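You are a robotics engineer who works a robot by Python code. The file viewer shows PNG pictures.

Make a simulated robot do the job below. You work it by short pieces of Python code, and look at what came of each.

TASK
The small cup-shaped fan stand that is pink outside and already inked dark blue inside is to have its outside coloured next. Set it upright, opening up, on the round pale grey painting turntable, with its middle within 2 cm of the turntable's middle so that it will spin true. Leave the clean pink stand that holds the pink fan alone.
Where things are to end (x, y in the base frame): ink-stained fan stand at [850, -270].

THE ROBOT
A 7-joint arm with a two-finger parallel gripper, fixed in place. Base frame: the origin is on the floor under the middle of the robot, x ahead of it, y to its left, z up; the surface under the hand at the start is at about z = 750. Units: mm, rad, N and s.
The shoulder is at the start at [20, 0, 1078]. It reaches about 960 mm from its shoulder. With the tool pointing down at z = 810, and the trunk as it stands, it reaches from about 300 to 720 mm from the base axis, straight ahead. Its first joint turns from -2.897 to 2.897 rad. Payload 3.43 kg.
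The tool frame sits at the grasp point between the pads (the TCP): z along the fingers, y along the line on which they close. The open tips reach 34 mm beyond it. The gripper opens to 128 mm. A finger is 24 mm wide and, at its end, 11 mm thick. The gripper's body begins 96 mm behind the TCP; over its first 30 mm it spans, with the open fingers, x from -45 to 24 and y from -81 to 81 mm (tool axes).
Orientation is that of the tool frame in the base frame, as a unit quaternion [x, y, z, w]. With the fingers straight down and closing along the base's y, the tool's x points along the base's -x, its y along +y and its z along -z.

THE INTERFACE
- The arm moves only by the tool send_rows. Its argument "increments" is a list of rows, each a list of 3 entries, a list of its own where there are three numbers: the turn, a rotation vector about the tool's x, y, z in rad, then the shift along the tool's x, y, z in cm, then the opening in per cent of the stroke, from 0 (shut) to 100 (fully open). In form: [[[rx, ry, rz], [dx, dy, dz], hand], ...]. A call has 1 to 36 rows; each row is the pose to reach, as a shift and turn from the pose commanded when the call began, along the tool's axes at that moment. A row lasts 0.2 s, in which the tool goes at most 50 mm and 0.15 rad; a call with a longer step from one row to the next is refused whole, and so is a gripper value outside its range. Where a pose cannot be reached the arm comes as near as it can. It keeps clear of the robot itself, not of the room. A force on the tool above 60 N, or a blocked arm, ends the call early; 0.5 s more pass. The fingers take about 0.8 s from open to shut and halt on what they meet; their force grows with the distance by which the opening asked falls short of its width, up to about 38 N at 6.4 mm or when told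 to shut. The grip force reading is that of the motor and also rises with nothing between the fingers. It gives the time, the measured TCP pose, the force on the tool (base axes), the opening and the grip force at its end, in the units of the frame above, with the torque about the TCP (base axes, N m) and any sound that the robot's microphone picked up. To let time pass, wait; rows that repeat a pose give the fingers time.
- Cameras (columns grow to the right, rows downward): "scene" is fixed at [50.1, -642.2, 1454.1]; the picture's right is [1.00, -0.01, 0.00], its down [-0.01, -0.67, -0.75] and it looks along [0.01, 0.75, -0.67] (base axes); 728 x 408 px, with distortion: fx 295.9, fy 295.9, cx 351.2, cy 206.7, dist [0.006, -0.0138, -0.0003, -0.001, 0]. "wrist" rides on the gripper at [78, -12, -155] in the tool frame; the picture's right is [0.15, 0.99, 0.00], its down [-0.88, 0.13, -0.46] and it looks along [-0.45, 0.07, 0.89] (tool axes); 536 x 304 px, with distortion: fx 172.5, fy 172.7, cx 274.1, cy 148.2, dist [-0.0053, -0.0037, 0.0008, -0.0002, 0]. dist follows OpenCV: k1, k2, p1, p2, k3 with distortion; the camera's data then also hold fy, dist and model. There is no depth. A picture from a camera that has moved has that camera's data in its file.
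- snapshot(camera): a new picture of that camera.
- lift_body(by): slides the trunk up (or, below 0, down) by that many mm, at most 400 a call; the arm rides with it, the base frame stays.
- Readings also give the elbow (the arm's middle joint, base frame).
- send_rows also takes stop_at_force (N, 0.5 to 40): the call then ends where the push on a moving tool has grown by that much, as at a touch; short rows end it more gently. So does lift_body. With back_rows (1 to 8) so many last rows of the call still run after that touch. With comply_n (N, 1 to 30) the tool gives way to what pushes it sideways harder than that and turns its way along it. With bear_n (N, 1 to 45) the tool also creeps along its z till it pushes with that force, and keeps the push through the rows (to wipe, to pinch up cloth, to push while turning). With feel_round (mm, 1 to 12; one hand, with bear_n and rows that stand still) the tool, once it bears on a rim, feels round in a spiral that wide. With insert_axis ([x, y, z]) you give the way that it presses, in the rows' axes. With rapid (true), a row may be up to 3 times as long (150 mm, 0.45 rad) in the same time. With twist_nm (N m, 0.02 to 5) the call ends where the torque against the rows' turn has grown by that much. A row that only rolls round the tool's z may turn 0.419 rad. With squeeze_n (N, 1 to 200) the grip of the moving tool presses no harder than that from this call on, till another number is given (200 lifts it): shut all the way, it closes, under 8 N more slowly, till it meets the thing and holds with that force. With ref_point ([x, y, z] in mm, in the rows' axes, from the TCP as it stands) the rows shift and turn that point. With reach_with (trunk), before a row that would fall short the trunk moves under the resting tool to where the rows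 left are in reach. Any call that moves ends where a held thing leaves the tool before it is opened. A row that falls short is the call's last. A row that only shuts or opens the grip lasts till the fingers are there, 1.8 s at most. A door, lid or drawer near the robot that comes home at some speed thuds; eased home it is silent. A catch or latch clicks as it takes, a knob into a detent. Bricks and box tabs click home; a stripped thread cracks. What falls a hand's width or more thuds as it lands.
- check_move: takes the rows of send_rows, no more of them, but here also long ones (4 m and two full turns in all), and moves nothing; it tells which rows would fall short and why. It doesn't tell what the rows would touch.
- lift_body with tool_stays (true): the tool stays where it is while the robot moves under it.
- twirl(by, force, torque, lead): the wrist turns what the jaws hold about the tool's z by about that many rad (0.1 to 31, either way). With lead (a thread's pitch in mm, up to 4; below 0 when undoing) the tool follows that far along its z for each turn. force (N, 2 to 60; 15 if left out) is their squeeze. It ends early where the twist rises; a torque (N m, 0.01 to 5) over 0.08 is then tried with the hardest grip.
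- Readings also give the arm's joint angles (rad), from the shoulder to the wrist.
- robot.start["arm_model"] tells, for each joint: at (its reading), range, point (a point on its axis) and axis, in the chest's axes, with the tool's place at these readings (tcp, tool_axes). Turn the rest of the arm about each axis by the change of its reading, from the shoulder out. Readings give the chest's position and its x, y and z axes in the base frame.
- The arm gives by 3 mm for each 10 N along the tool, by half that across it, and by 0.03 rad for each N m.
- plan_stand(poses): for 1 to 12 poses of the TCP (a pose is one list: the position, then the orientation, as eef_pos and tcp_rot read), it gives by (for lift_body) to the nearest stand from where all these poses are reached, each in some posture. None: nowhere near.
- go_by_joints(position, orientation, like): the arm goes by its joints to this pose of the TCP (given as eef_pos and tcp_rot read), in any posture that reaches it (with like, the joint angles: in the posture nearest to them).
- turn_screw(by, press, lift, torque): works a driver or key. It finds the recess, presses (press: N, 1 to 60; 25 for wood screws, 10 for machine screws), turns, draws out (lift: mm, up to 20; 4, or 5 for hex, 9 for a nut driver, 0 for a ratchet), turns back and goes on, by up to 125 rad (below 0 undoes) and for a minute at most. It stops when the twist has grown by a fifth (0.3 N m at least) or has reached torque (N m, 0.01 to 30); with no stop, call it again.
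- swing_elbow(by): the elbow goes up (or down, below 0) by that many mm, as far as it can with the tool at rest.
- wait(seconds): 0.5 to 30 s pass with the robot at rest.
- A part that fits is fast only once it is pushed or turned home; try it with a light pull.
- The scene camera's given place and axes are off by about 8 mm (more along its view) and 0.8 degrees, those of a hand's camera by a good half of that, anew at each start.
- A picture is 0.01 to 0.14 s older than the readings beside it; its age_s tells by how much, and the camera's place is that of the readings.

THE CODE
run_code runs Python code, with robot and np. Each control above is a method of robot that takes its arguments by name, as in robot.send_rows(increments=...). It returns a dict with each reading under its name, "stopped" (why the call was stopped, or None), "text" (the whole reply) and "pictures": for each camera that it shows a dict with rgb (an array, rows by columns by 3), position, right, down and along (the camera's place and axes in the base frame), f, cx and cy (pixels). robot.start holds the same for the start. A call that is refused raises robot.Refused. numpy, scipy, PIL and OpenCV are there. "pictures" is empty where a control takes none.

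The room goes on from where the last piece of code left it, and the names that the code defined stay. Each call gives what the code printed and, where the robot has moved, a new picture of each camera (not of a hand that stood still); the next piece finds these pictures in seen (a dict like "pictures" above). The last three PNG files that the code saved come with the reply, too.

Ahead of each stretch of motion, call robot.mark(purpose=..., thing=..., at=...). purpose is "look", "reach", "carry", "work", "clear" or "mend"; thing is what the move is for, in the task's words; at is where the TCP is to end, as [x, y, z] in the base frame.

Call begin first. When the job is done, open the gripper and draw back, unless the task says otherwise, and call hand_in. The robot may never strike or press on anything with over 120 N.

Request:
begin()

```text
The code runs in /workdir/runs/start0.
t: 0.0
eef_pos: [478.3, 87.4, 966.4]
tcp_rot: [0.0, 1.0, 0.0, 0.0]
ft_force: [-0.9, 0.4, -1.0]
moment: [-0.02, 0.01, -0.01]
opening: 128.1
finger_force: 0.1
joint angles: [-0.171, 0.377, 0.023, 1.836, -0.01, 0.929, 0.197]
elbow: [187.1, 28.9, 1397.6]
trunk travel left (down, up): [-141.0, 183.0]
chest position: [-0.1, -0.4, 1077.7]
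chest axes: [[1.0, 0.0, 0.0], [0.0, 1.0, 0.0], [0.0, 0.0, 1.0]]
at 0 s; pictures: scene, wrist
```

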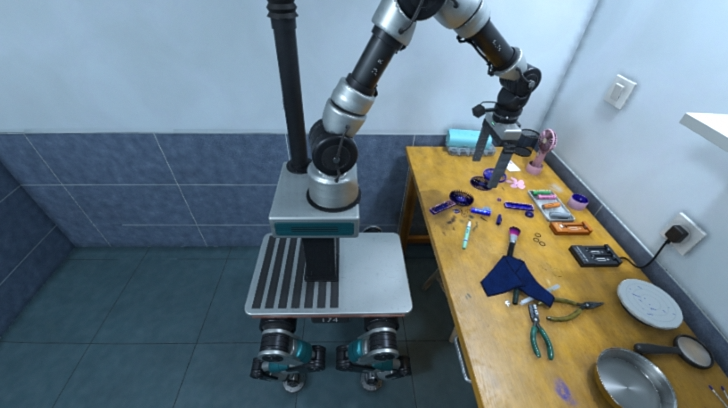

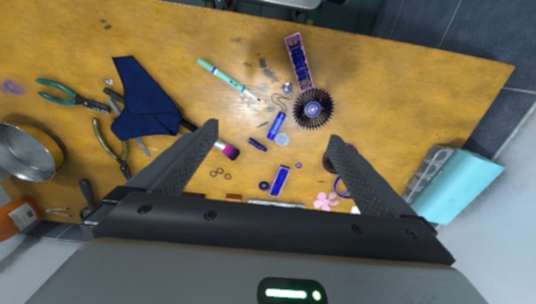

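```python
from PIL import Image
import cv2
print(robot.start.keys())
P=robot.start['pictures']
for k,v in P.items():
    print(k,{a:b for a,b in v.items() if a!='rgb'})
print(robot.start['arm_model'])
im=Image.fromarray(P['scene']['rgb'])
im.crop((480,100,728,280)).resize((1488,1080),Image.BICUBIC).save('a.png')
im.crop((540,230,728,408)).resize((1128,1068),Image.BICUBIC).save('b.png')
Image.fromarray(P['wrist']['rgb']).resize((1608,912),Image.BICUBIC).save('c.png')
```

```text
dict_keys(['stopped', 'text', 't', 'eef_pos', 'tcp_rot', 'ft_force', 'moment', 'opening', 'finger_force', 'joint angles', 'elbow', 'trunk travel left (down, up)', 'chest position', 'chest axes', 'pictures', 'arm_model'])
scene {'position': array([  50.1, -642.2, 1454.1]), 'right': array([ 1.    , -0.0098,  0.    ]), 'down': array([-0.0065, -0.6658, -0.7461]), 'along': array([ 0.0073,  0.7461, -0.6658]), 'f': 295.9, 'cx': 351.2, 'cy': 206.7, 'fy': 295.9, 'dist': array([ 0.006 , -0.0138, -0.0003, -0.001 ,  0.    ]), 'model': 'radial', 'age_s': 0.097}
wrist {'position': array([ 401.7,   75.7, 1122.7]), 'right': array([-1.477e-01,  9.890e-01,  1.000e-04]), 'down': array([0.881 , 0.1315, 0.4543]), 'along': array([ 0.4494,  0.0672, -0.8908]), 'f': 172.5, 'cx': 274.1, 'cy': 148.2, 'fy': 172.7, 'dist': array([-0.0053, -0.0037,  0.0008, -0.0002,  0.    ]), 'model': 'radial', 'age_s': 0.038}
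{'at': [-0.17052, 0.37734, 0.02251, 1.83609, -0.01047, 0.92834, 0.19792], 'range': [[-2.86234, 2.86234], [-1.46608, 2.05949], [-2.56563, 2.56563], [0.03491, 2.56563], [-2.86234, 2.86234], [-2.00713, 2.00713], [-3.00197, 3.00197]], 'point': [[20.0, 0.0, -150.0], [20.0, 0.0, 0.0], [59.2, 6.8, 100.4], [183.5, 29.0, 321.4], [292.7, 50.5, 283.1], [479.5, 87.9, 140.5], [479.5, 87.9, 70.5]], 'axis': [[0.0, 0.0, -1.0], [-0.1698, 0.9855, 0.0], [0.3631, 0.0625, 0.9297], [-0.1903, 0.9817, 0.0083], [0.785, 0.1573, -0.5992], [-0.1965, 0.9805, -0.0002], [0.0001, -0.0001, -1.0]], 'slides': [False, False, False, False, False, False, False], 'tcp': [479.5, 87.9, -110.5], 'tool_axes': [[-1.0, 0.0, -0.0001], [0.0, 1.0, -0.0001], [0.0001, -0.0001, -1.0]]}
at 0 s; pictures: a.png, b.png, c.png
```

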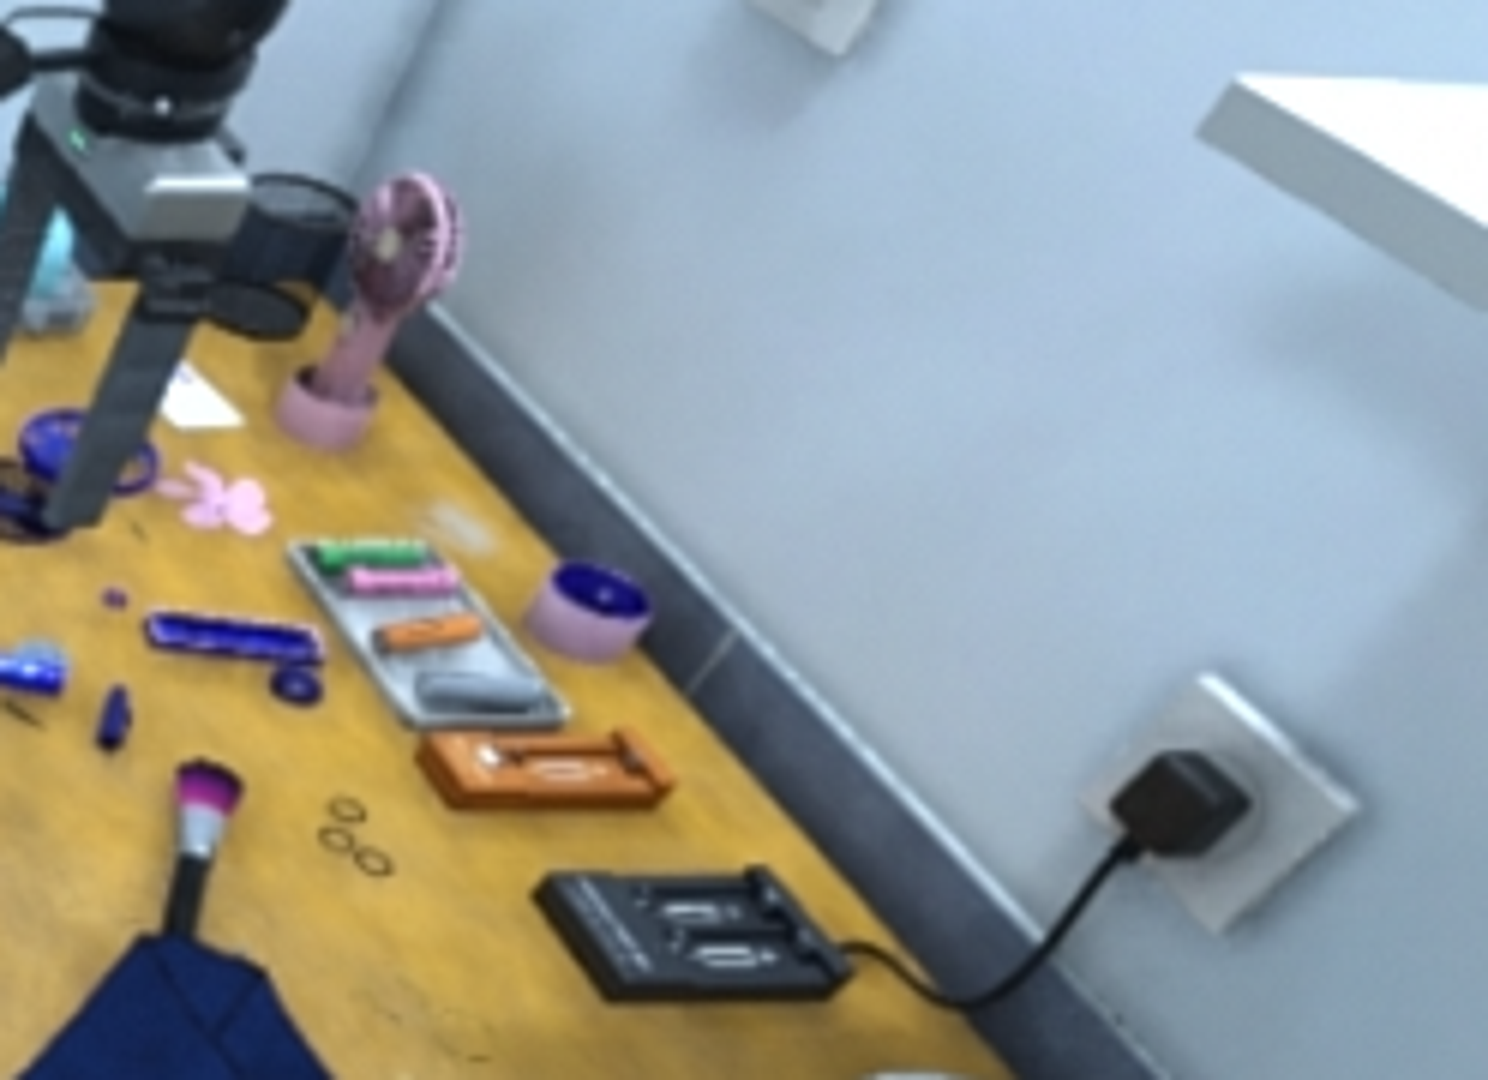

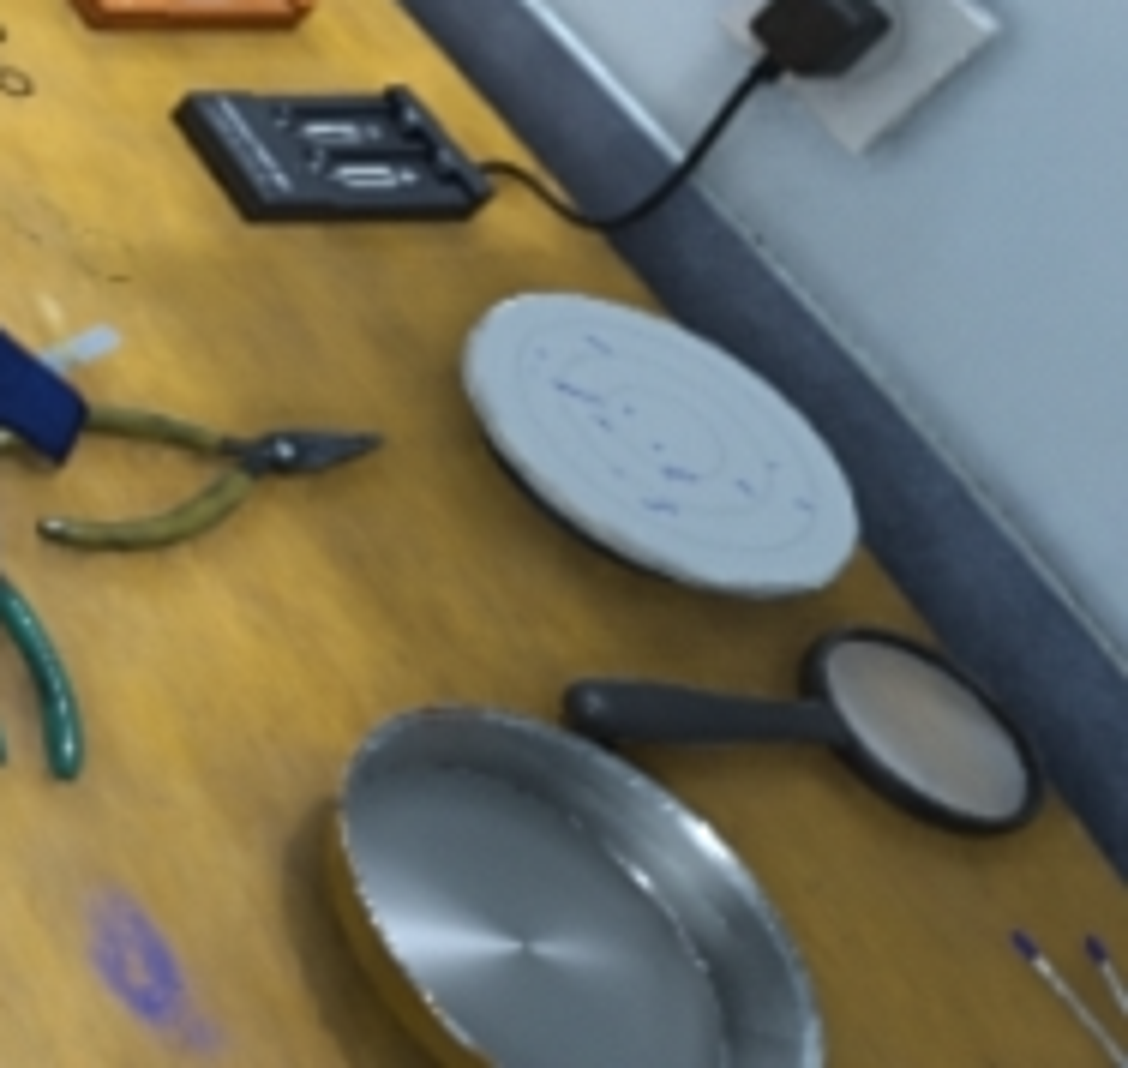

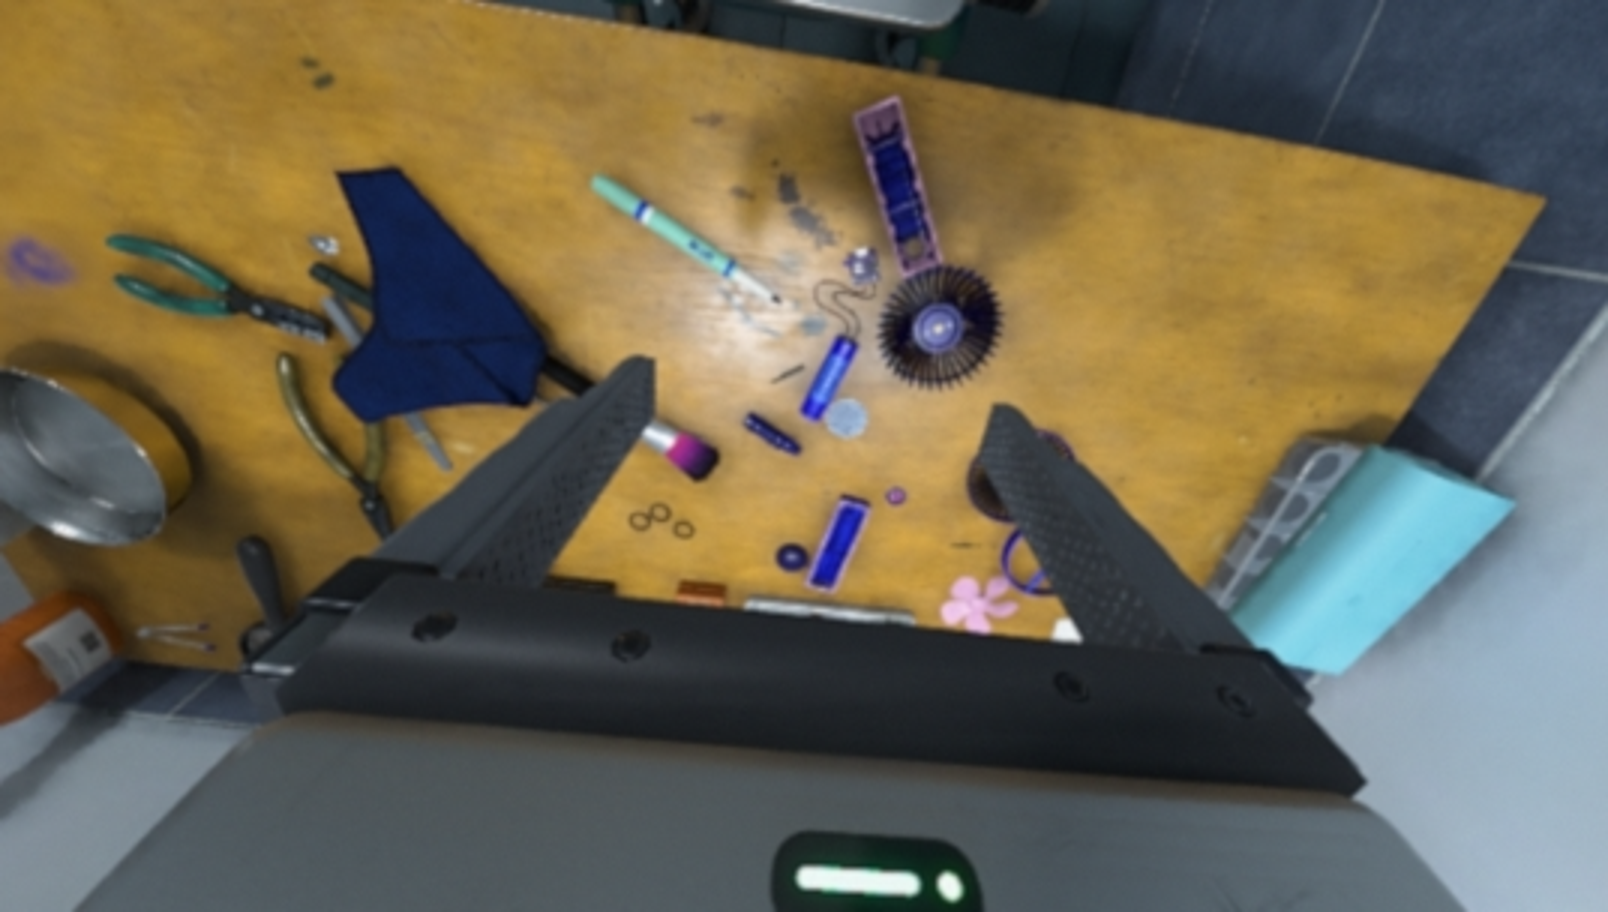

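```python
from scipy.spatial.transform import Rotation as R, Slerp
def K(c): return np.array([[c['f'],0,c['cx']],[0,c.get('fy',c['f']),c['cy']],[0,0,1.]])
def Rc(c): return np.array([c['right'],c['down'],c['along']]).T
def ray(c,u,v):
    p=cv2.undistortPoints(np.array([[[u,v]]],float),K(c),np.array(c['dist'],float))[0,0]
    d=Rc(c)@np.array([p[0],p[1],1.]); return d/np.linalg.norm(d)
def onz(c,u,v,z):
    d=ray(c,u,v); return c['position']+d*(z-c['position'][2])/d[2]
def proj(c,X):
    X=np.atleast_2d(np.array(X,float)); q=(X-c['position'])@Rc(c)
    return cv2.projectPoints(q,np.zeros(3),np.zeros(3),K(c),np.array(c['dist'],float))[0][:,0]
def tri(obs):
    A=np.zeros((3,3));b=np.zeros(3)
    for c,u,v in obs:
        d=ray(c,u,v);M=np.eye(3)-np.outer(d,d);A+=M;b+=M@c['position']
    X=np.linalg.solve(A,b)
    return X,[np.round(proj(c,X)[0]-[u,v],1) for c,u,v in obs]
np.set_printoptions(precision=3,suppress=True)
S0=P['scene'];W0=P['wrist']
A=lambda x,y:(480+(x+.5)/6-.5,100+(y+.5)/6-.5)
B=lambda x,y:(540+(x+.5)/6-.5,230+(y+.5)/6-.5)
C=lambda x,y:((x+.5)/3-.5,(y+.5)/3-.5)
for n,a,c in [('ring1',A(347,810),C(684,529)),('ring2',A(337,838),C(659,513)),('ring3',A(373,861),C(640,521)),('small',A(115,598),C(896,495)),('disc',A(297,686),C(792,557)),('fanblade',A(222,505),C(978,603)),('stain',B(140,965),C(35,262)),('handle',B(580,708),C(252,545))]:
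    print(n,tri([(S0,*a),(W0,*c)]),onz(S0,*a,750),onz(W0,*c,750))
print('cup top',[onz(S0,*A(601,590),z) for z in (775,780,785,790)])
print('cup top L,R',onz(S0,*A(549,580),782),onz(S0,*A(654,603),782))
print('cup bottom front',onz(S0,*A(585,661),750),onz(S0,*A(528,625),750))
print('tt',[onz(S0,*B(660,440),z) for z in (760,770,780,790)])
print('wall',onz(S0,*A(690,695),750),onz(S0,*A(990,1050),750),onz(S0,*A(400,375),750),onz(S0,*B(1100,850),750))
```

```text
ring1 (array([664.399,  -0.247, 762.565]), [array([ 4. , -1.4]), array([ 1.1, -4.8])]) [659.399   5.238 750.   ] [689.269  -5.378 750.   ]
ring2 (array([649.981, -20.555, 763.11 ]), [array([ 4.4, -1.5]), array([ 1.3, -5.1])]) [644.385 -14.796 750.   ] [675.425 -27.261 750.   ]
ring3 (array([661.004, -36.308, 762.808]), [array([ 4.3, -1.5]), array([ 1.2, -4.9])]) [655.712 -31.061 750.   ] [686.355 -43.654 750.   ]
small (array([603.445, 168.215, 766.257]), [array([ 3.6, -0.9]), array([ 1.4, -4.8])]) [601.282 182.536 750.   ] [627.145 171.874 750.   ]
disc (array([677.452,  92.024, 766.862]), [array([ 3.5, -1.4]), array([ 0.8, -4.5])]) [677.097 102.845 750.   ] [706.056  92.459 750.   ]
fanblade (array([707.112, 263.77 , 765.377]), [array([ 2.8, -1.4]), array([ 0.3, -4. ])]) [707.161 275.282 750.   ] [734.89  275.269 750.   ]
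stain (array([ 510.54 , -444.619,  759.123]), [array([ 7.2, -0.2]), array([ 2.4, -6. ])]) [ 500.882 -441.959  750.   ] [ 527.09  -469.645  750.   ]
handle (array([ 728.886, -360.345,  766.633]), [array([ 7.1, -2.2]), array([ 2.4, -5.8])]) [ 724.347 -357.891  750.   ] [ 765.799 -394.108  750.   ]
cup top [array([875.865, 157.671, 775.   ]), array([869.785, 151.782, 780.   ]), array([863.705, 145.893, 785.   ]), array([857.625, 140.003, 790.   ])]
cup top L,R [841.452 158.896 782.   ] [891.956 137.372 782.   ]
cup bottom front [858.382 122.469 750.   ] [842.248 154.92  750.   ]
tt [array([ 833.045, -249.27 ,  760.   ]), array([ 821.765, -254.931,  770.   ]), array([ 810.485, -260.592,  780.   ]), array([ 799.205, -266.253,  790.   ])]
wall [903.217  92.754 750.   ] [ 897.307 -154.252  750.   ] [901.297 426.923 750.   ] [ 898.61  -423.824  750.   ]
at 0 s; pictures: none, as the robot has not moved
```

```python
def avg(cam,n=6):
    L=[robot.snapshot(camera=cam)['pictures'][cam] for i in range(n)]
    c=dict(L[-1]); c['rgb']=np.mean([l['rgb'].astype(float) for l in L],0).round().astype(np.uint8); return c
S0=avg('scene');W0=avg('wrist')
from PIL import ImageDraw
def crop(c,box,s,name,pts=None,lines=None,gain=1.0):
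    a=np.clip(255*(c['rgb']/255.)**(1/gain),0,255).astype(np.uint8)
    im=Image.fromarray(a).crop(box).resize(((box[2]-box[0])*s,(box[3]-box[1])*s),Image.BICUBIC)
    d=ImageDraw.Draw(im)
    f=lambda p:((p[0]-box[0]+.5)*s-.5,(p[1]-box[1]+.5)*s-.5)
    if pts is not None:
        for p in pts:
            x,y=f(p); d.ellipse((x-2,y-2,x+2,y+2),fill=(255,0,0))
    if lines is not None:
        for l in lines: d.line([f(p) for p in l],fill=(0,255,0),width=1)
    im.save(name)
p0=np.array(robot.start['eef_pos']);R0=R.from_quat(robot.start['tcp_rot'])
T=np.array([[sx*12,sy*y,34] for sx in(-1,1) for sy in(-1,1) for y in (64,75)]+[[78,-12,-155],[0,0,-181],[0,0,-251]]+[[x,y,-96] for x in(-45,24) for y in(-81,81)])
crop(S0,(450,40,570,200),7,'a.png',proj(S0,p0+R0.apply(T)),gain=1.5)
crop(W0,(170,90,390,220),7,'b.png',proj(W0,p0+R0.apply(T[:8])),gain=1.5)
crop(S0,(400,130,728,408),4,'c.png')
```

```text
at 0 s; pictures: a.png, b.png, c.png
```

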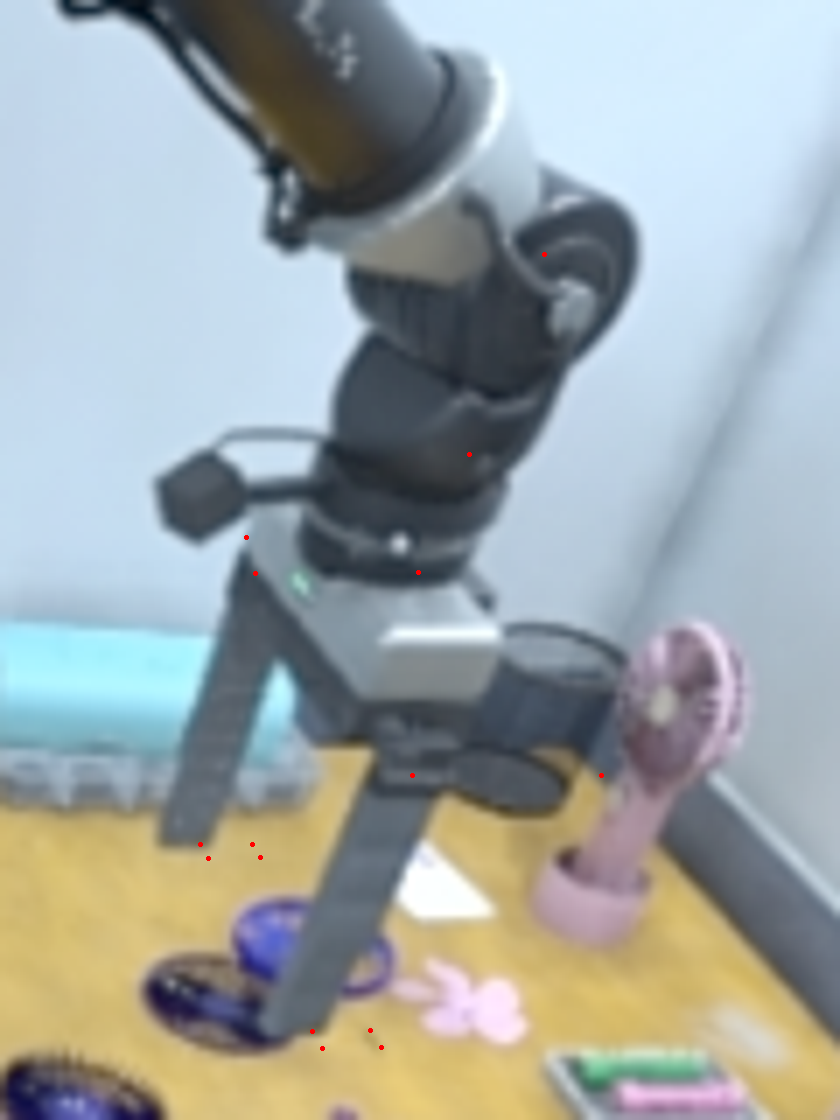

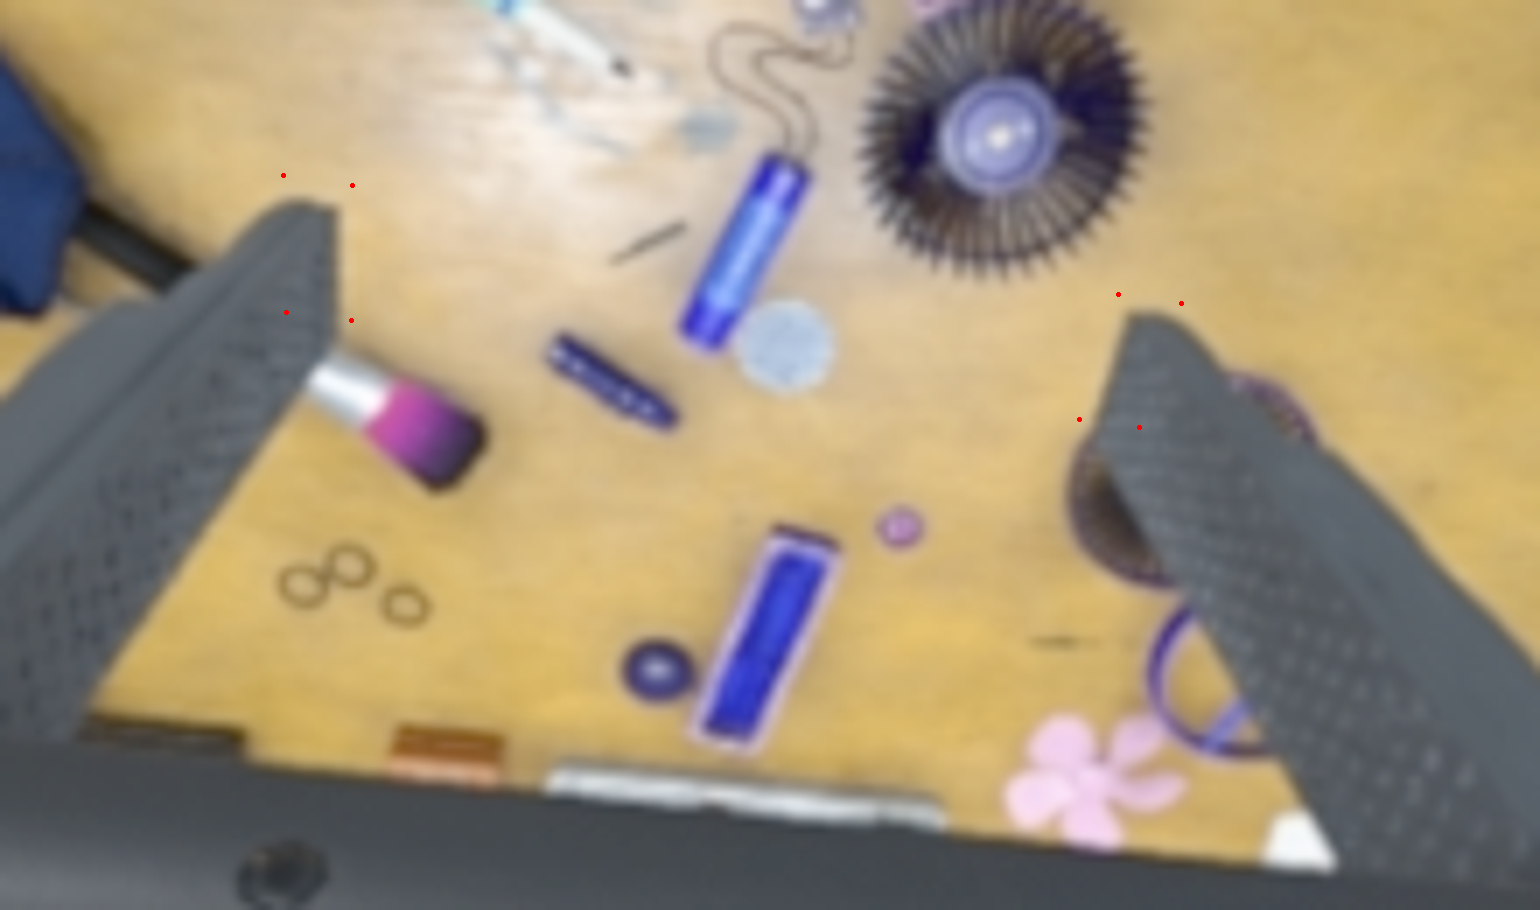

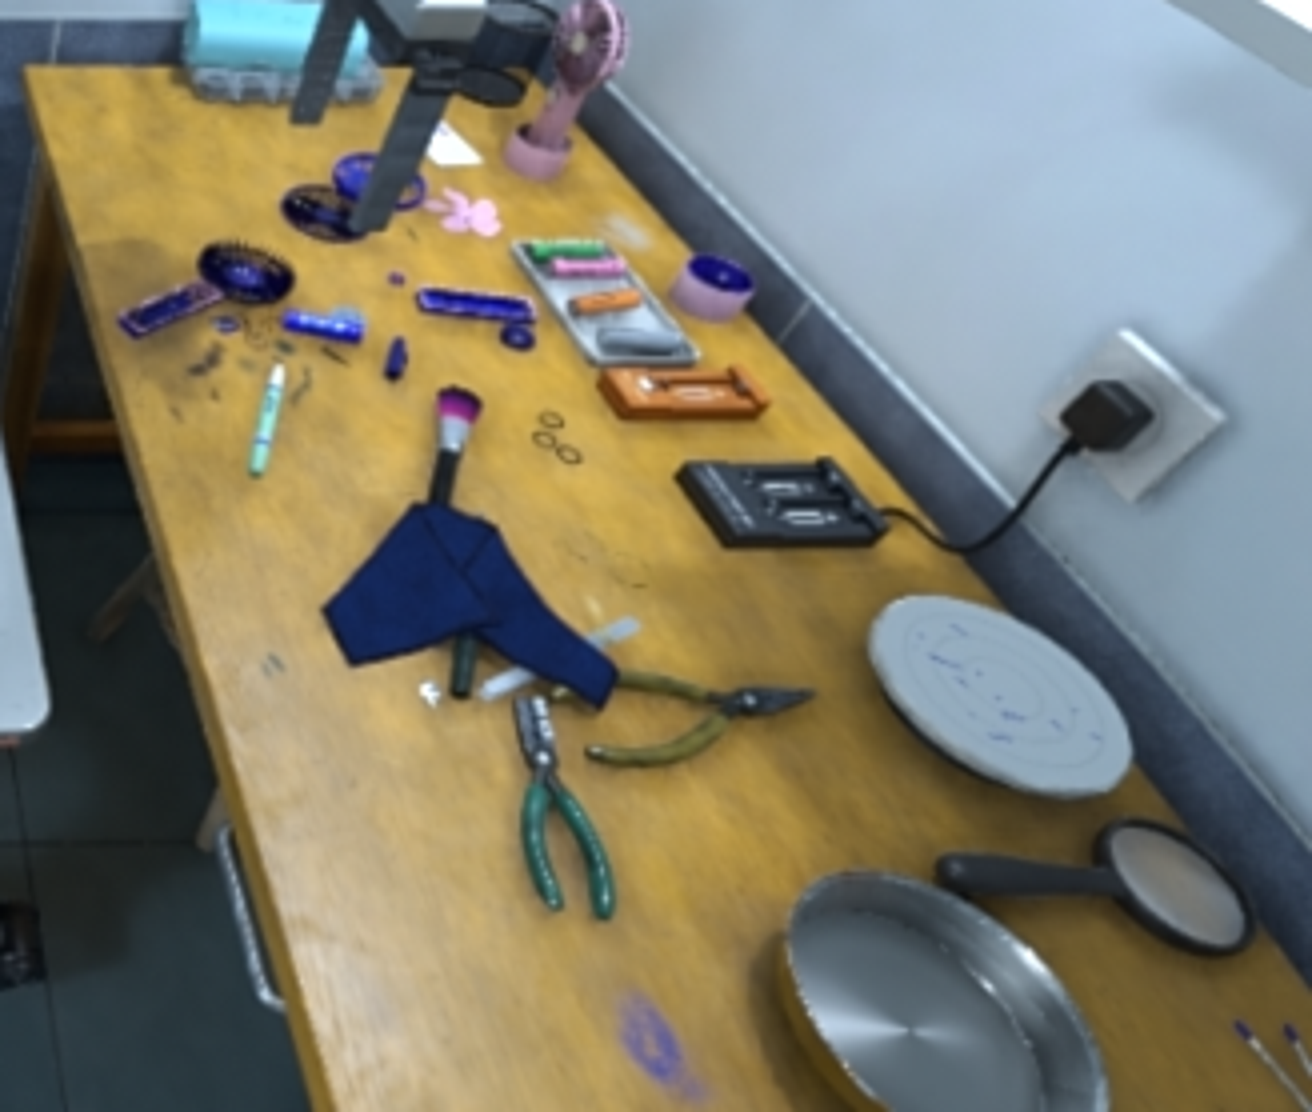

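```python
from scipy.optimize import least_squares
def un(box,s): return lambda x,y:(box[0]+(x+.5)/s-.5,box[1]+(y+.5)/s-.5)
a7=un((450,40),7);b7=un((170,90),7);c4=un((400,130),4)
def adj(c,e):
    c=dict(c);M=Rc(c);U,_,Vt=np.linalg.svd(M);M=U@Vt
    c['position']=c['position']+M@e[3:6];M=M@R.from_rotvec(e[:3]).as_matrix()
    c['right'],c['down'],c['along']=M.T;return c
tipsS=[([12,64,34],a7(160,845)),([-12,64,34],a7(210,847)),([12,-71,34],a7(267,1038)),([-12,-71,34],a7(324,1035))]
tipsW=[([12,-64,34],b7(337,208)),([-12,-64,34],b7(335,342)),([12,64,34],b7(1130,314)),([-12,64,34],b7(1094,437))]
pairs=[(A(347,810),b7(405,606),1),(A(337,838),b7(349,567),1),(A(373,861),b7(303,586),1),(A(115,598),b7(900,527),3),(A(297,684),b7(657,669),5),(B(140,965),C(35,262),0),(c4(25,66),C(1545,199),0),(c4(273,663),C(317,73),0),(c4(286,347),b7(707,130),0),(c4(334,356),b7(650,243),1),(c4(430,692),C(324,244),3),(c4(411,233),b7(1058,641),0),(c4(353,664),C(336,173),2),(c4(323,610),C(397,168),2),(c4(594,752),C(285,360),6),(c4(1243,1030),C(203,627),2),(c4(1292,1034),C(209,647),2)]
def res(x):
    s=adj(S0,x[:6]);w=adj(W0,x[6:12]);zt=x[12];r=[]
    r+=list(x[:3]/.010)+list(x[3:6]/[6,6,10])+list(x[6:9]/.006)+list(x[9:12]/[3.5,3.5,6])+[(zt-750)/4]
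    for t,p in tipsS: r+=list((proj(s,p0+R0.apply(t))[0]-p)/.7)
    for t,p in tipsW: r+=list((proj(w,p0+R0.apply(t))[0]-p)/.8)
    for i,(a,b,h) in enumerate(pairs):
        X=[x[13+2*i],x[14+2*i],zt+h]
        r+=list((proj(s,X)[0]-a)/.5)+list((proj(w,X)[0]-b)/.5)
    return np.array(r)
x0=np.r_[np.zeros(12),750,np.concatenate([onz(W0,*b,750)[:2] for a,b,h in pairs])]
o=least_squares(res,x0,loss='soft_l1',x_scale='jac');print(o.x[:13],o.cost);print(np.round(o.fun,1))
eS=o.x[:6];eW=o.x[6:12];zt=o.x[12]
s=adj(S0,eS)
print('cup top',[onz(s,*A(601,590),z) for z in (775,780,785,790)])
print('cup bottom front',onz(s,*A(585,661),zt),onz(s,*A(528,625),zt))
print('tt',[onz(s,*B(660,440),z) for z in (760,770,780,790)])
print('wall',onz(s,*A(690,695),zt),onz(s,*A(990,1050),zt),onz(s,*A(400,375),zt),onz(s,*B(1100,850),zt))
print('edge',onz(s,*c4(25,66),zt),onz(s,*c4(330,1105),zt))
crop(S0,(555,180,605,220),24,'a.png')
crop(S0,(605,268,695,338),14,'b.png')
```

```text
[ -0.009   0.017  -0.006   4.302  -0.767  -1.061  -0.005   0.002   0.006
  -0.261  -4.891   6.714 751.261] 9.644910570593018
[-0.9  1.7 -0.6  0.7 -0.1 -0.1 -0.8  0.3  1.1 -0.1 -1.4  1.1  0.3  0.1
  0.8  0.4  0.4 -0.2 -1.1 -0.  -0.5 -0.  -0.7  0.4  0.3  0.1 -0.4 -0.7
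  0.5 -0.  -0.1 -0.1  0.   0.2 -0.1  0.1 -0.2  0.   0.1  0.1 -0.  -0.
  0.   0.   0.  -0.8 -0.1 -0.4  0.6 -0.   0.3  0.4 -0.1  0.2  0.1  0.1
 -0.   0.1  0.5  0.3 -0.1  0.  -0.1 -0.  -0.   0.3  0.2  0.2 -0.2  0.1
 -2.2 -0.7  0.1  0.1  0.1  0.1 -0.1 -0.1 -0.3 -0.2  0.1 -0.7  1.6  0.3
  0.3  0.3 -0.2  0.  -0.2  0.1 -0.2 -0.1 -0.1 -0.2  0.  -0.1  0.3]
cup top [array([905.935, 152.176, 775.   ]), array([899.678, 146.336, 780.   ]), array([893.42 , 140.496, 785.   ]), array([887.162, 134.655, 790.   ])]
cup bottom front [886.606 114.962 751.261] [870.015 147.217 751.261]
tt [array([ 862.533, -257.116,  760.   ]), array([ 850.912, -262.658,  770.   ]), array([ 839.29, -268.2 ,  780.  ]), array([ 827.669, -273.743,  790.   ])]
wall [932.716  85.597 751.261] [ 927.147 -162.256  751.261] [930.043 418.44  751.261] [ 929.053 -434.475  751.261]
edge [338.487 546.306 751.261] [ 336.923 -474.741  751.261]
at 0 s; pictures: a.png, b.png
```

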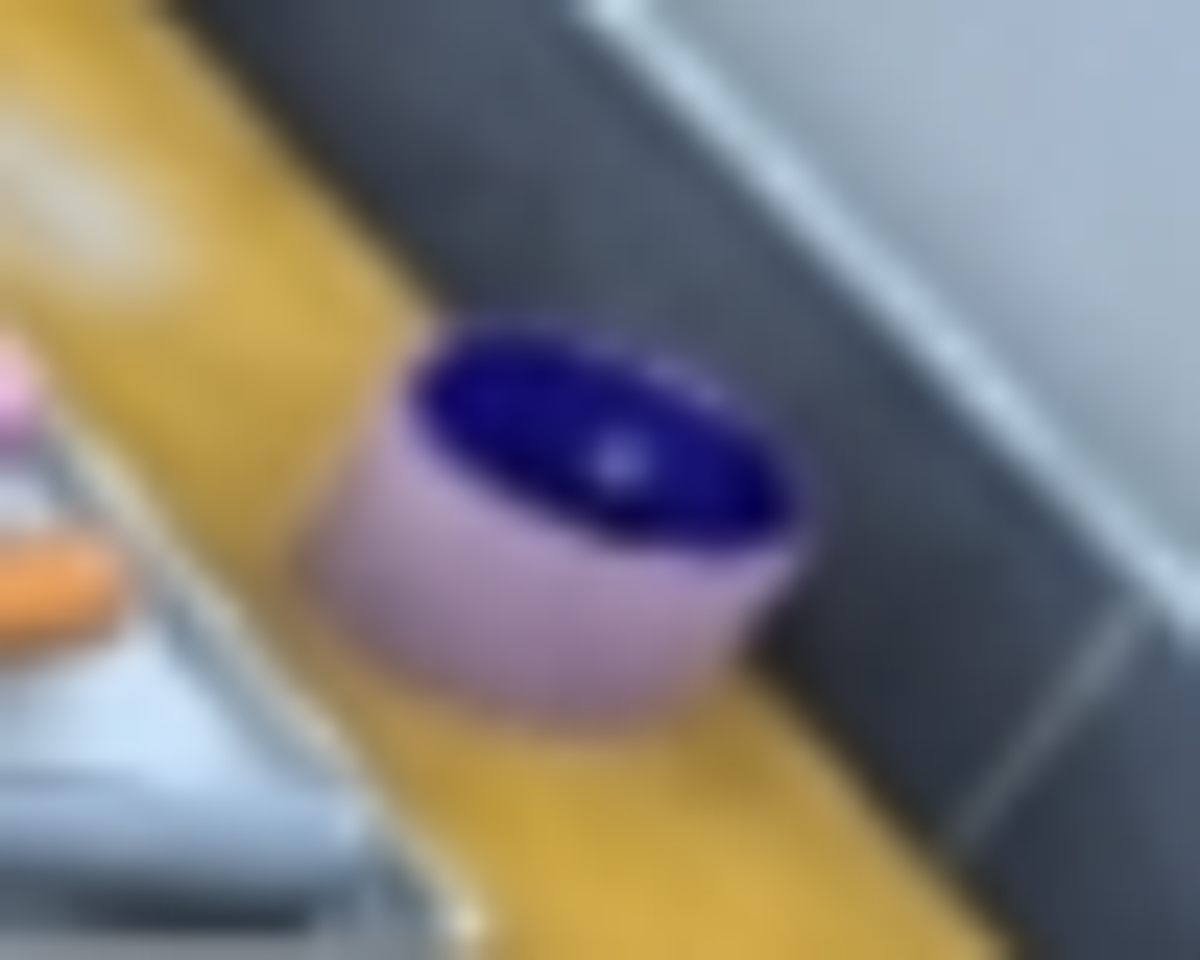

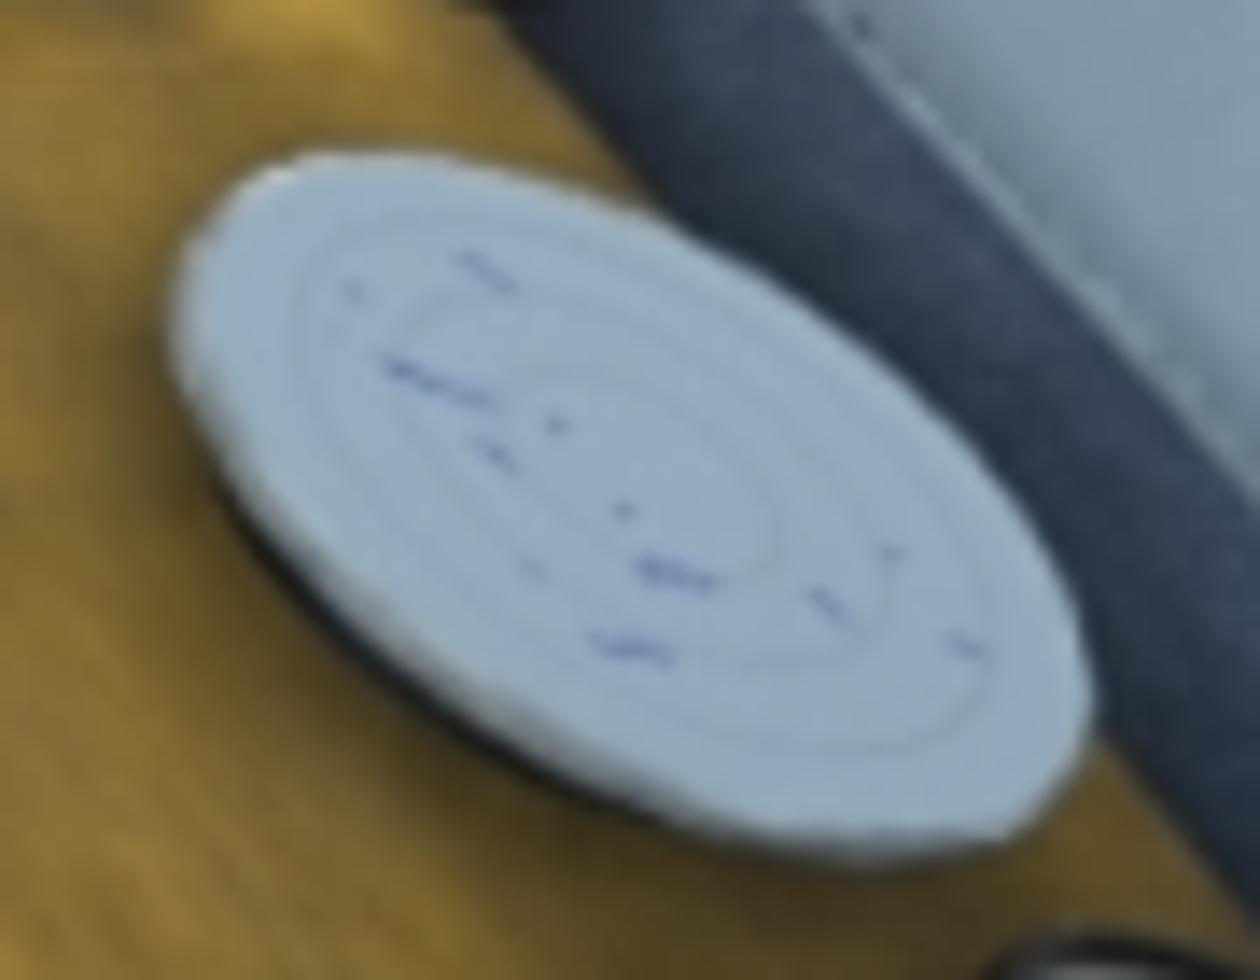

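```python
a24=un((555,180),24);b14=un((605,268),14)
def circ(cx,cy,z,r,n=180):
    t=np.linspace(0,2*np.pi,n);return np.c_[cx+r*np.cos(t),cy+r*np.sin(t),np.full(n,z)]
def dpoly(poly,pts):
    c=cv2.convexHull(poly.astype(np.float32));return np.array([cv2.pointPolygonTest(c,(float(p[0]),float(p[1])),True) for p in pts])
rimS=[a24(*p) for p in [(405,395),(440,345),(520,325),(620,350),(720,405),(790,470),(800,520),(740,565),(640,552),(540,515),(450,460)]]
outS=[a24(*p) for p in [(385,385),(335,470),(285,570),(330,640),(430,700),(560,742),(660,730),(740,650),(800,565)]]
def rc(x):
    cx,cy,h,r,ri=x
    return np.r_[dpoly(proj(s,circ(cx,cy,zt+h,ri)),rimS),dpoly(proj(s,np.r_[circ(cx,cy,zt+h,r),circ(cx,cy,zt,r)]),outS)]
oc=least_squares(rc,[893,140,32,27,25],diff_step=1e-3);print(oc.x,np.round(oc.fun,1))
ringS=[b14(*p) for p in [(296,320),(330,240),(430,212),(580,245),(800,385),(920,510),(990,640),(950,725),(830,752),(670,722),(480,605),(350,460)]]
edgeS=[b14(*p) for p in [(170,320),(200,235),(280,172),(400,150),(560,180),(760,265),(950,420),(1060,580),(1095,700),(1050,800),(870,840),(680,805),(480,700),(300,545)]]
for z in (765,770,775,780):
  for pts in (ringS,edgeS):
    Q=np.array([onz(s,*p,z) for p in pts]);f=least_squares(lambda x:np.hypot(Q[:,0]-x[0],Q[:,1]-x[1])-x[2],[850,-270,60]);print(z,f.x,np.abs(f.fun).max())
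for n,p,z in [('tray',c4(515,243),760),('tray',c4(605,241),760),('tray',c4(700,358),760),('tray',c4(595,362),760),('orange',c4(735,366),780),('orange',c4(768,400),775),('plug',c4(1085,420),860),('fanstand',c4(537,165),751)]: print(n,onz(s,*p,z))
def ori(tilt,yaw):
    return R.from_euler('z',yaw,degrees=True)*R.from_euler('y',-tilt,degrees=True)*R.from_quat([0,1,0,0])
for tilt in (40,45,48,52,56,60):
    ps=[]
    for pos,yaw in (([893,140,768],5),([893,140,840],5),([848,-268,850],-12),([848,-268,790],-12)):
        Rr=ori(tilt,yaw);ps.append(list(np.array(pos)-Rr.apply([0,0,15]))+list(Rr.as_quat()))
    print(tilt,robot.plan_stand(poses=ps)['text'])
```

```text
[893.039 139.501  33.752  28.198  26.112] [-0.2 -0.  -0.4 -0.1  0.2  0.2  0.2 -0.2  0.1  0.2 -0.   0.   0.3  0.1
 -0.1  0.1 -0.1  0.1 -0.2 -0.1]
765 [ 859.71  -255.625   55.865] 3.0698801096298425
765 [ 859.237 -256.112   74.485] 2.8787720962149166
770 [ 853.878 -258.427   55.46 ] 3.0476475264797998
770 [ 853.408 -258.911   73.945] 2.8579227100259175
775 [ 848.046 -261.229   55.056] 3.0254147085732725
775 [ 847.579 -261.709   73.406] 2.8370732519959603
780 [ 842.213 -264.031   54.651] 3.003181975380109
780 [ 841.75  -264.508   72.867] 2.8162238107985473
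tray [751.16  213.649 760.   ]
tray [839.88  216.701 760.   ]
tray [839.691  58.69  760.   ]
tray [745.555  54.292 760.   ]
orange [841.294  29.051 780.   ]
orange [851.025  -4.649 775.   ]
plug [ 973.732 -105.709  860.   ]
fanstand [843.775 353.144 751.   ]
40 by: None
45 by: None
48 by: None
52 by: -100.0
56 by: -100.0
60 by: -100.0
at 0 s; pictures: scene, wrist
```

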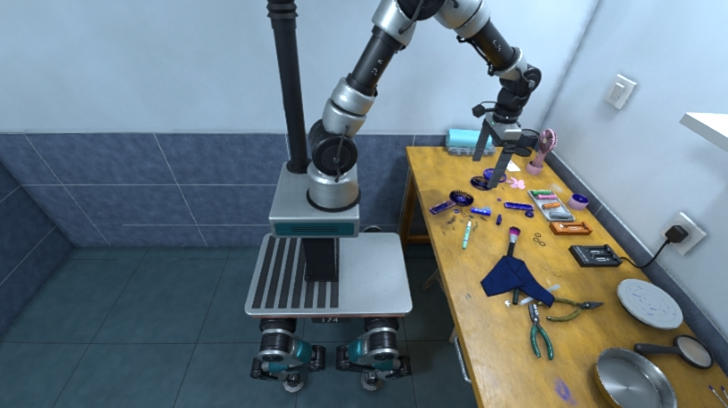

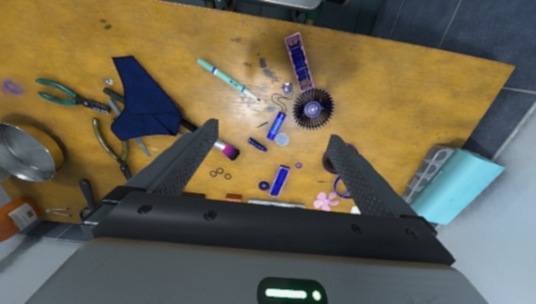

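```python
from scipy.interpolate import CubicSpline
st={'r':robot.start}
def cur():
    r=st['r'];return np.array(r['eef_pos'],float),R.from_quat(r['tcp_rot'])
def bez(C,t):
    C=[np.array(c,float) for c in C]
    while len(C)>1: C=[(1-t)*a+t*b for a,b in zip(C[:-1],C[1:])]
    return C[0]
def mkrows(ctrl,R1,h0,h1,n,start=None):
    p,Ra=start or cur();sl=Slerp([0,1],R.concatenate([Ra,R1 if R1 is not None else Ra]))
    ts=np.linspace(0,1,400);Q=np.array([bez([p]+list(ctrl),t) for t in ts]);L=np.r_[0,np.cumsum(np.linalg.norm(np.diff(Q,axis=0),axis=1))]
    rows=[];W=[]
    for i in range(1,n+1):
        u=i/n;u=u*u*(3-2*u)
        q=np.array([np.interp(u*L[-1],L,Q[:,k]) for k in range(3)]);W.append(q)
        rows.append([(Ra.inv()*sl(u)).as_rotvec().tolist(),(Ra.inv().apply(q-p)/10).tolist(),float(h0+(h1-h0)*u)])
    return rows,np.array(W)
def send(rows,**k):
    r=robot.send_rows(increments=rows,**k);st['r']=r;print(r['text']);return r
Rg=ori(53,4)
pre=np.array([820,134.5,842.])
robot.mark(purpose='reach',thing='ink-stained fan stand',at=pre.tolist())
r=robot.lift_body(by=-100);st['r']=r;print(r['text'])
rows,W=mkrows([[680,118,895],pre],Rg,100,68,14)
ck=robot.check_move(increments=rows);print(ck['text']);print(W)
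```

```text
t: 1.7
eef_pos: [478.7, 87.8, 867.2]
tcp_rot: [0.0, 1.0, 0.0, 0.0]
ft_force: [-0.6, 0.0, -0.6]
moment: [0.02, 0.02, 0.05]
opening: 128.1
finger_force: 0.0
joint angles: [-0.173, 0.377, 0.021, 1.836, -0.01, 0.929, 0.199]
elbow: [182.3, 27.4, 1301.7]
trunk travel left (down, up): [-41.0, 283.0]
chest position: [1.7, 0.9, 977.5]
chest axes: [[1.0, 0.0, 0.0], [0.0, 1.0, 0.0], [0.0, 0.0, 1.0]]
every row is in reach
[[483.686  88.547 867.877]
 [497.661  90.635 869.656]
 [519.168  93.824 872.035]
 [546.746  97.873 874.417]
 [578.914 102.532 876.182]
 [614.157 107.552 876.754]
 [650.913 112.683 875.679]
 [687.582 117.685 872.715]
 [722.55  122.331 867.911]
 [754.234 126.424 861.683]
 [781.141 129.802 854.821]
 [801.901 132.341 848.429]
 [815.262 133.94  843.764]
 [820.    134.5   842.   ]]
at 2 s; pictures: scene, wrist
```

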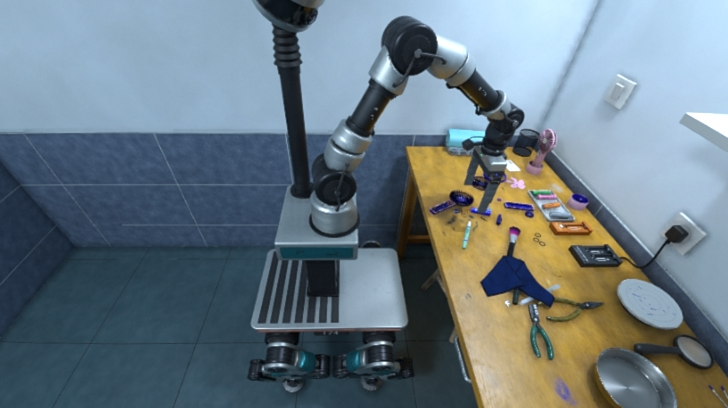

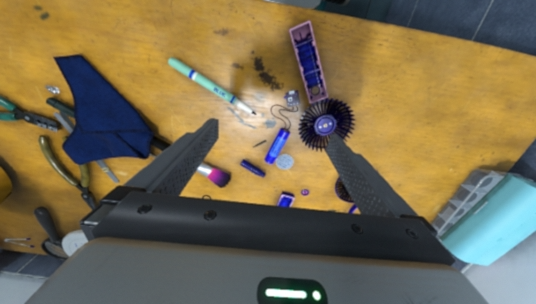

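```python
S1=avg('scene',4);W1=avg('wrist',4);pose1=cur()
r=send(rows)
S2=avg('scene',4);W2=avg('wrist',4);pose2=cur()
w=adj(W2,eW)
crop(W2,(0,0,536,304),3,'a.png')
crop(W2,(200,90,360,220),8,'b.png',lines=[proj(w,circ(893,139.5,785,28.2)),proj(w,circ(893,139.5,751.3,28.2))])
crop(S2,(470,120,620,250),8,'c.png',gain=1.3)
```

```text
t: 5.1
eef_pos: [820.7, 133.3, 842.0]
tcp_rot: [-0.031, 0.894, 0.016, 0.448]
ft_force: [-0.2, -0.1, -0.3]
moment: [0.02, 0.0, -0.02]
opening: 86.2
finger_force: 0.0
joint angles: [-0.314, 0.925, -0.195, 1.285, -0.148, 0.024, 0.347]
elbow: [316.4, 89.2, 1165.8]
joints allow a turn about the tool's z of: [4.014, -4.538]
trunk travel left (down, up): [-41.0, 283.0]
chest position: [1.7, 0.9, 977.6]
chest axes: [[1.0, 0.0, 0.0], [0.0, 1.0, 0.0], [0.0, 0.0, 1.0]]
at 5 s; pictures: scene, wrist, a.png, b.png, c.png
```

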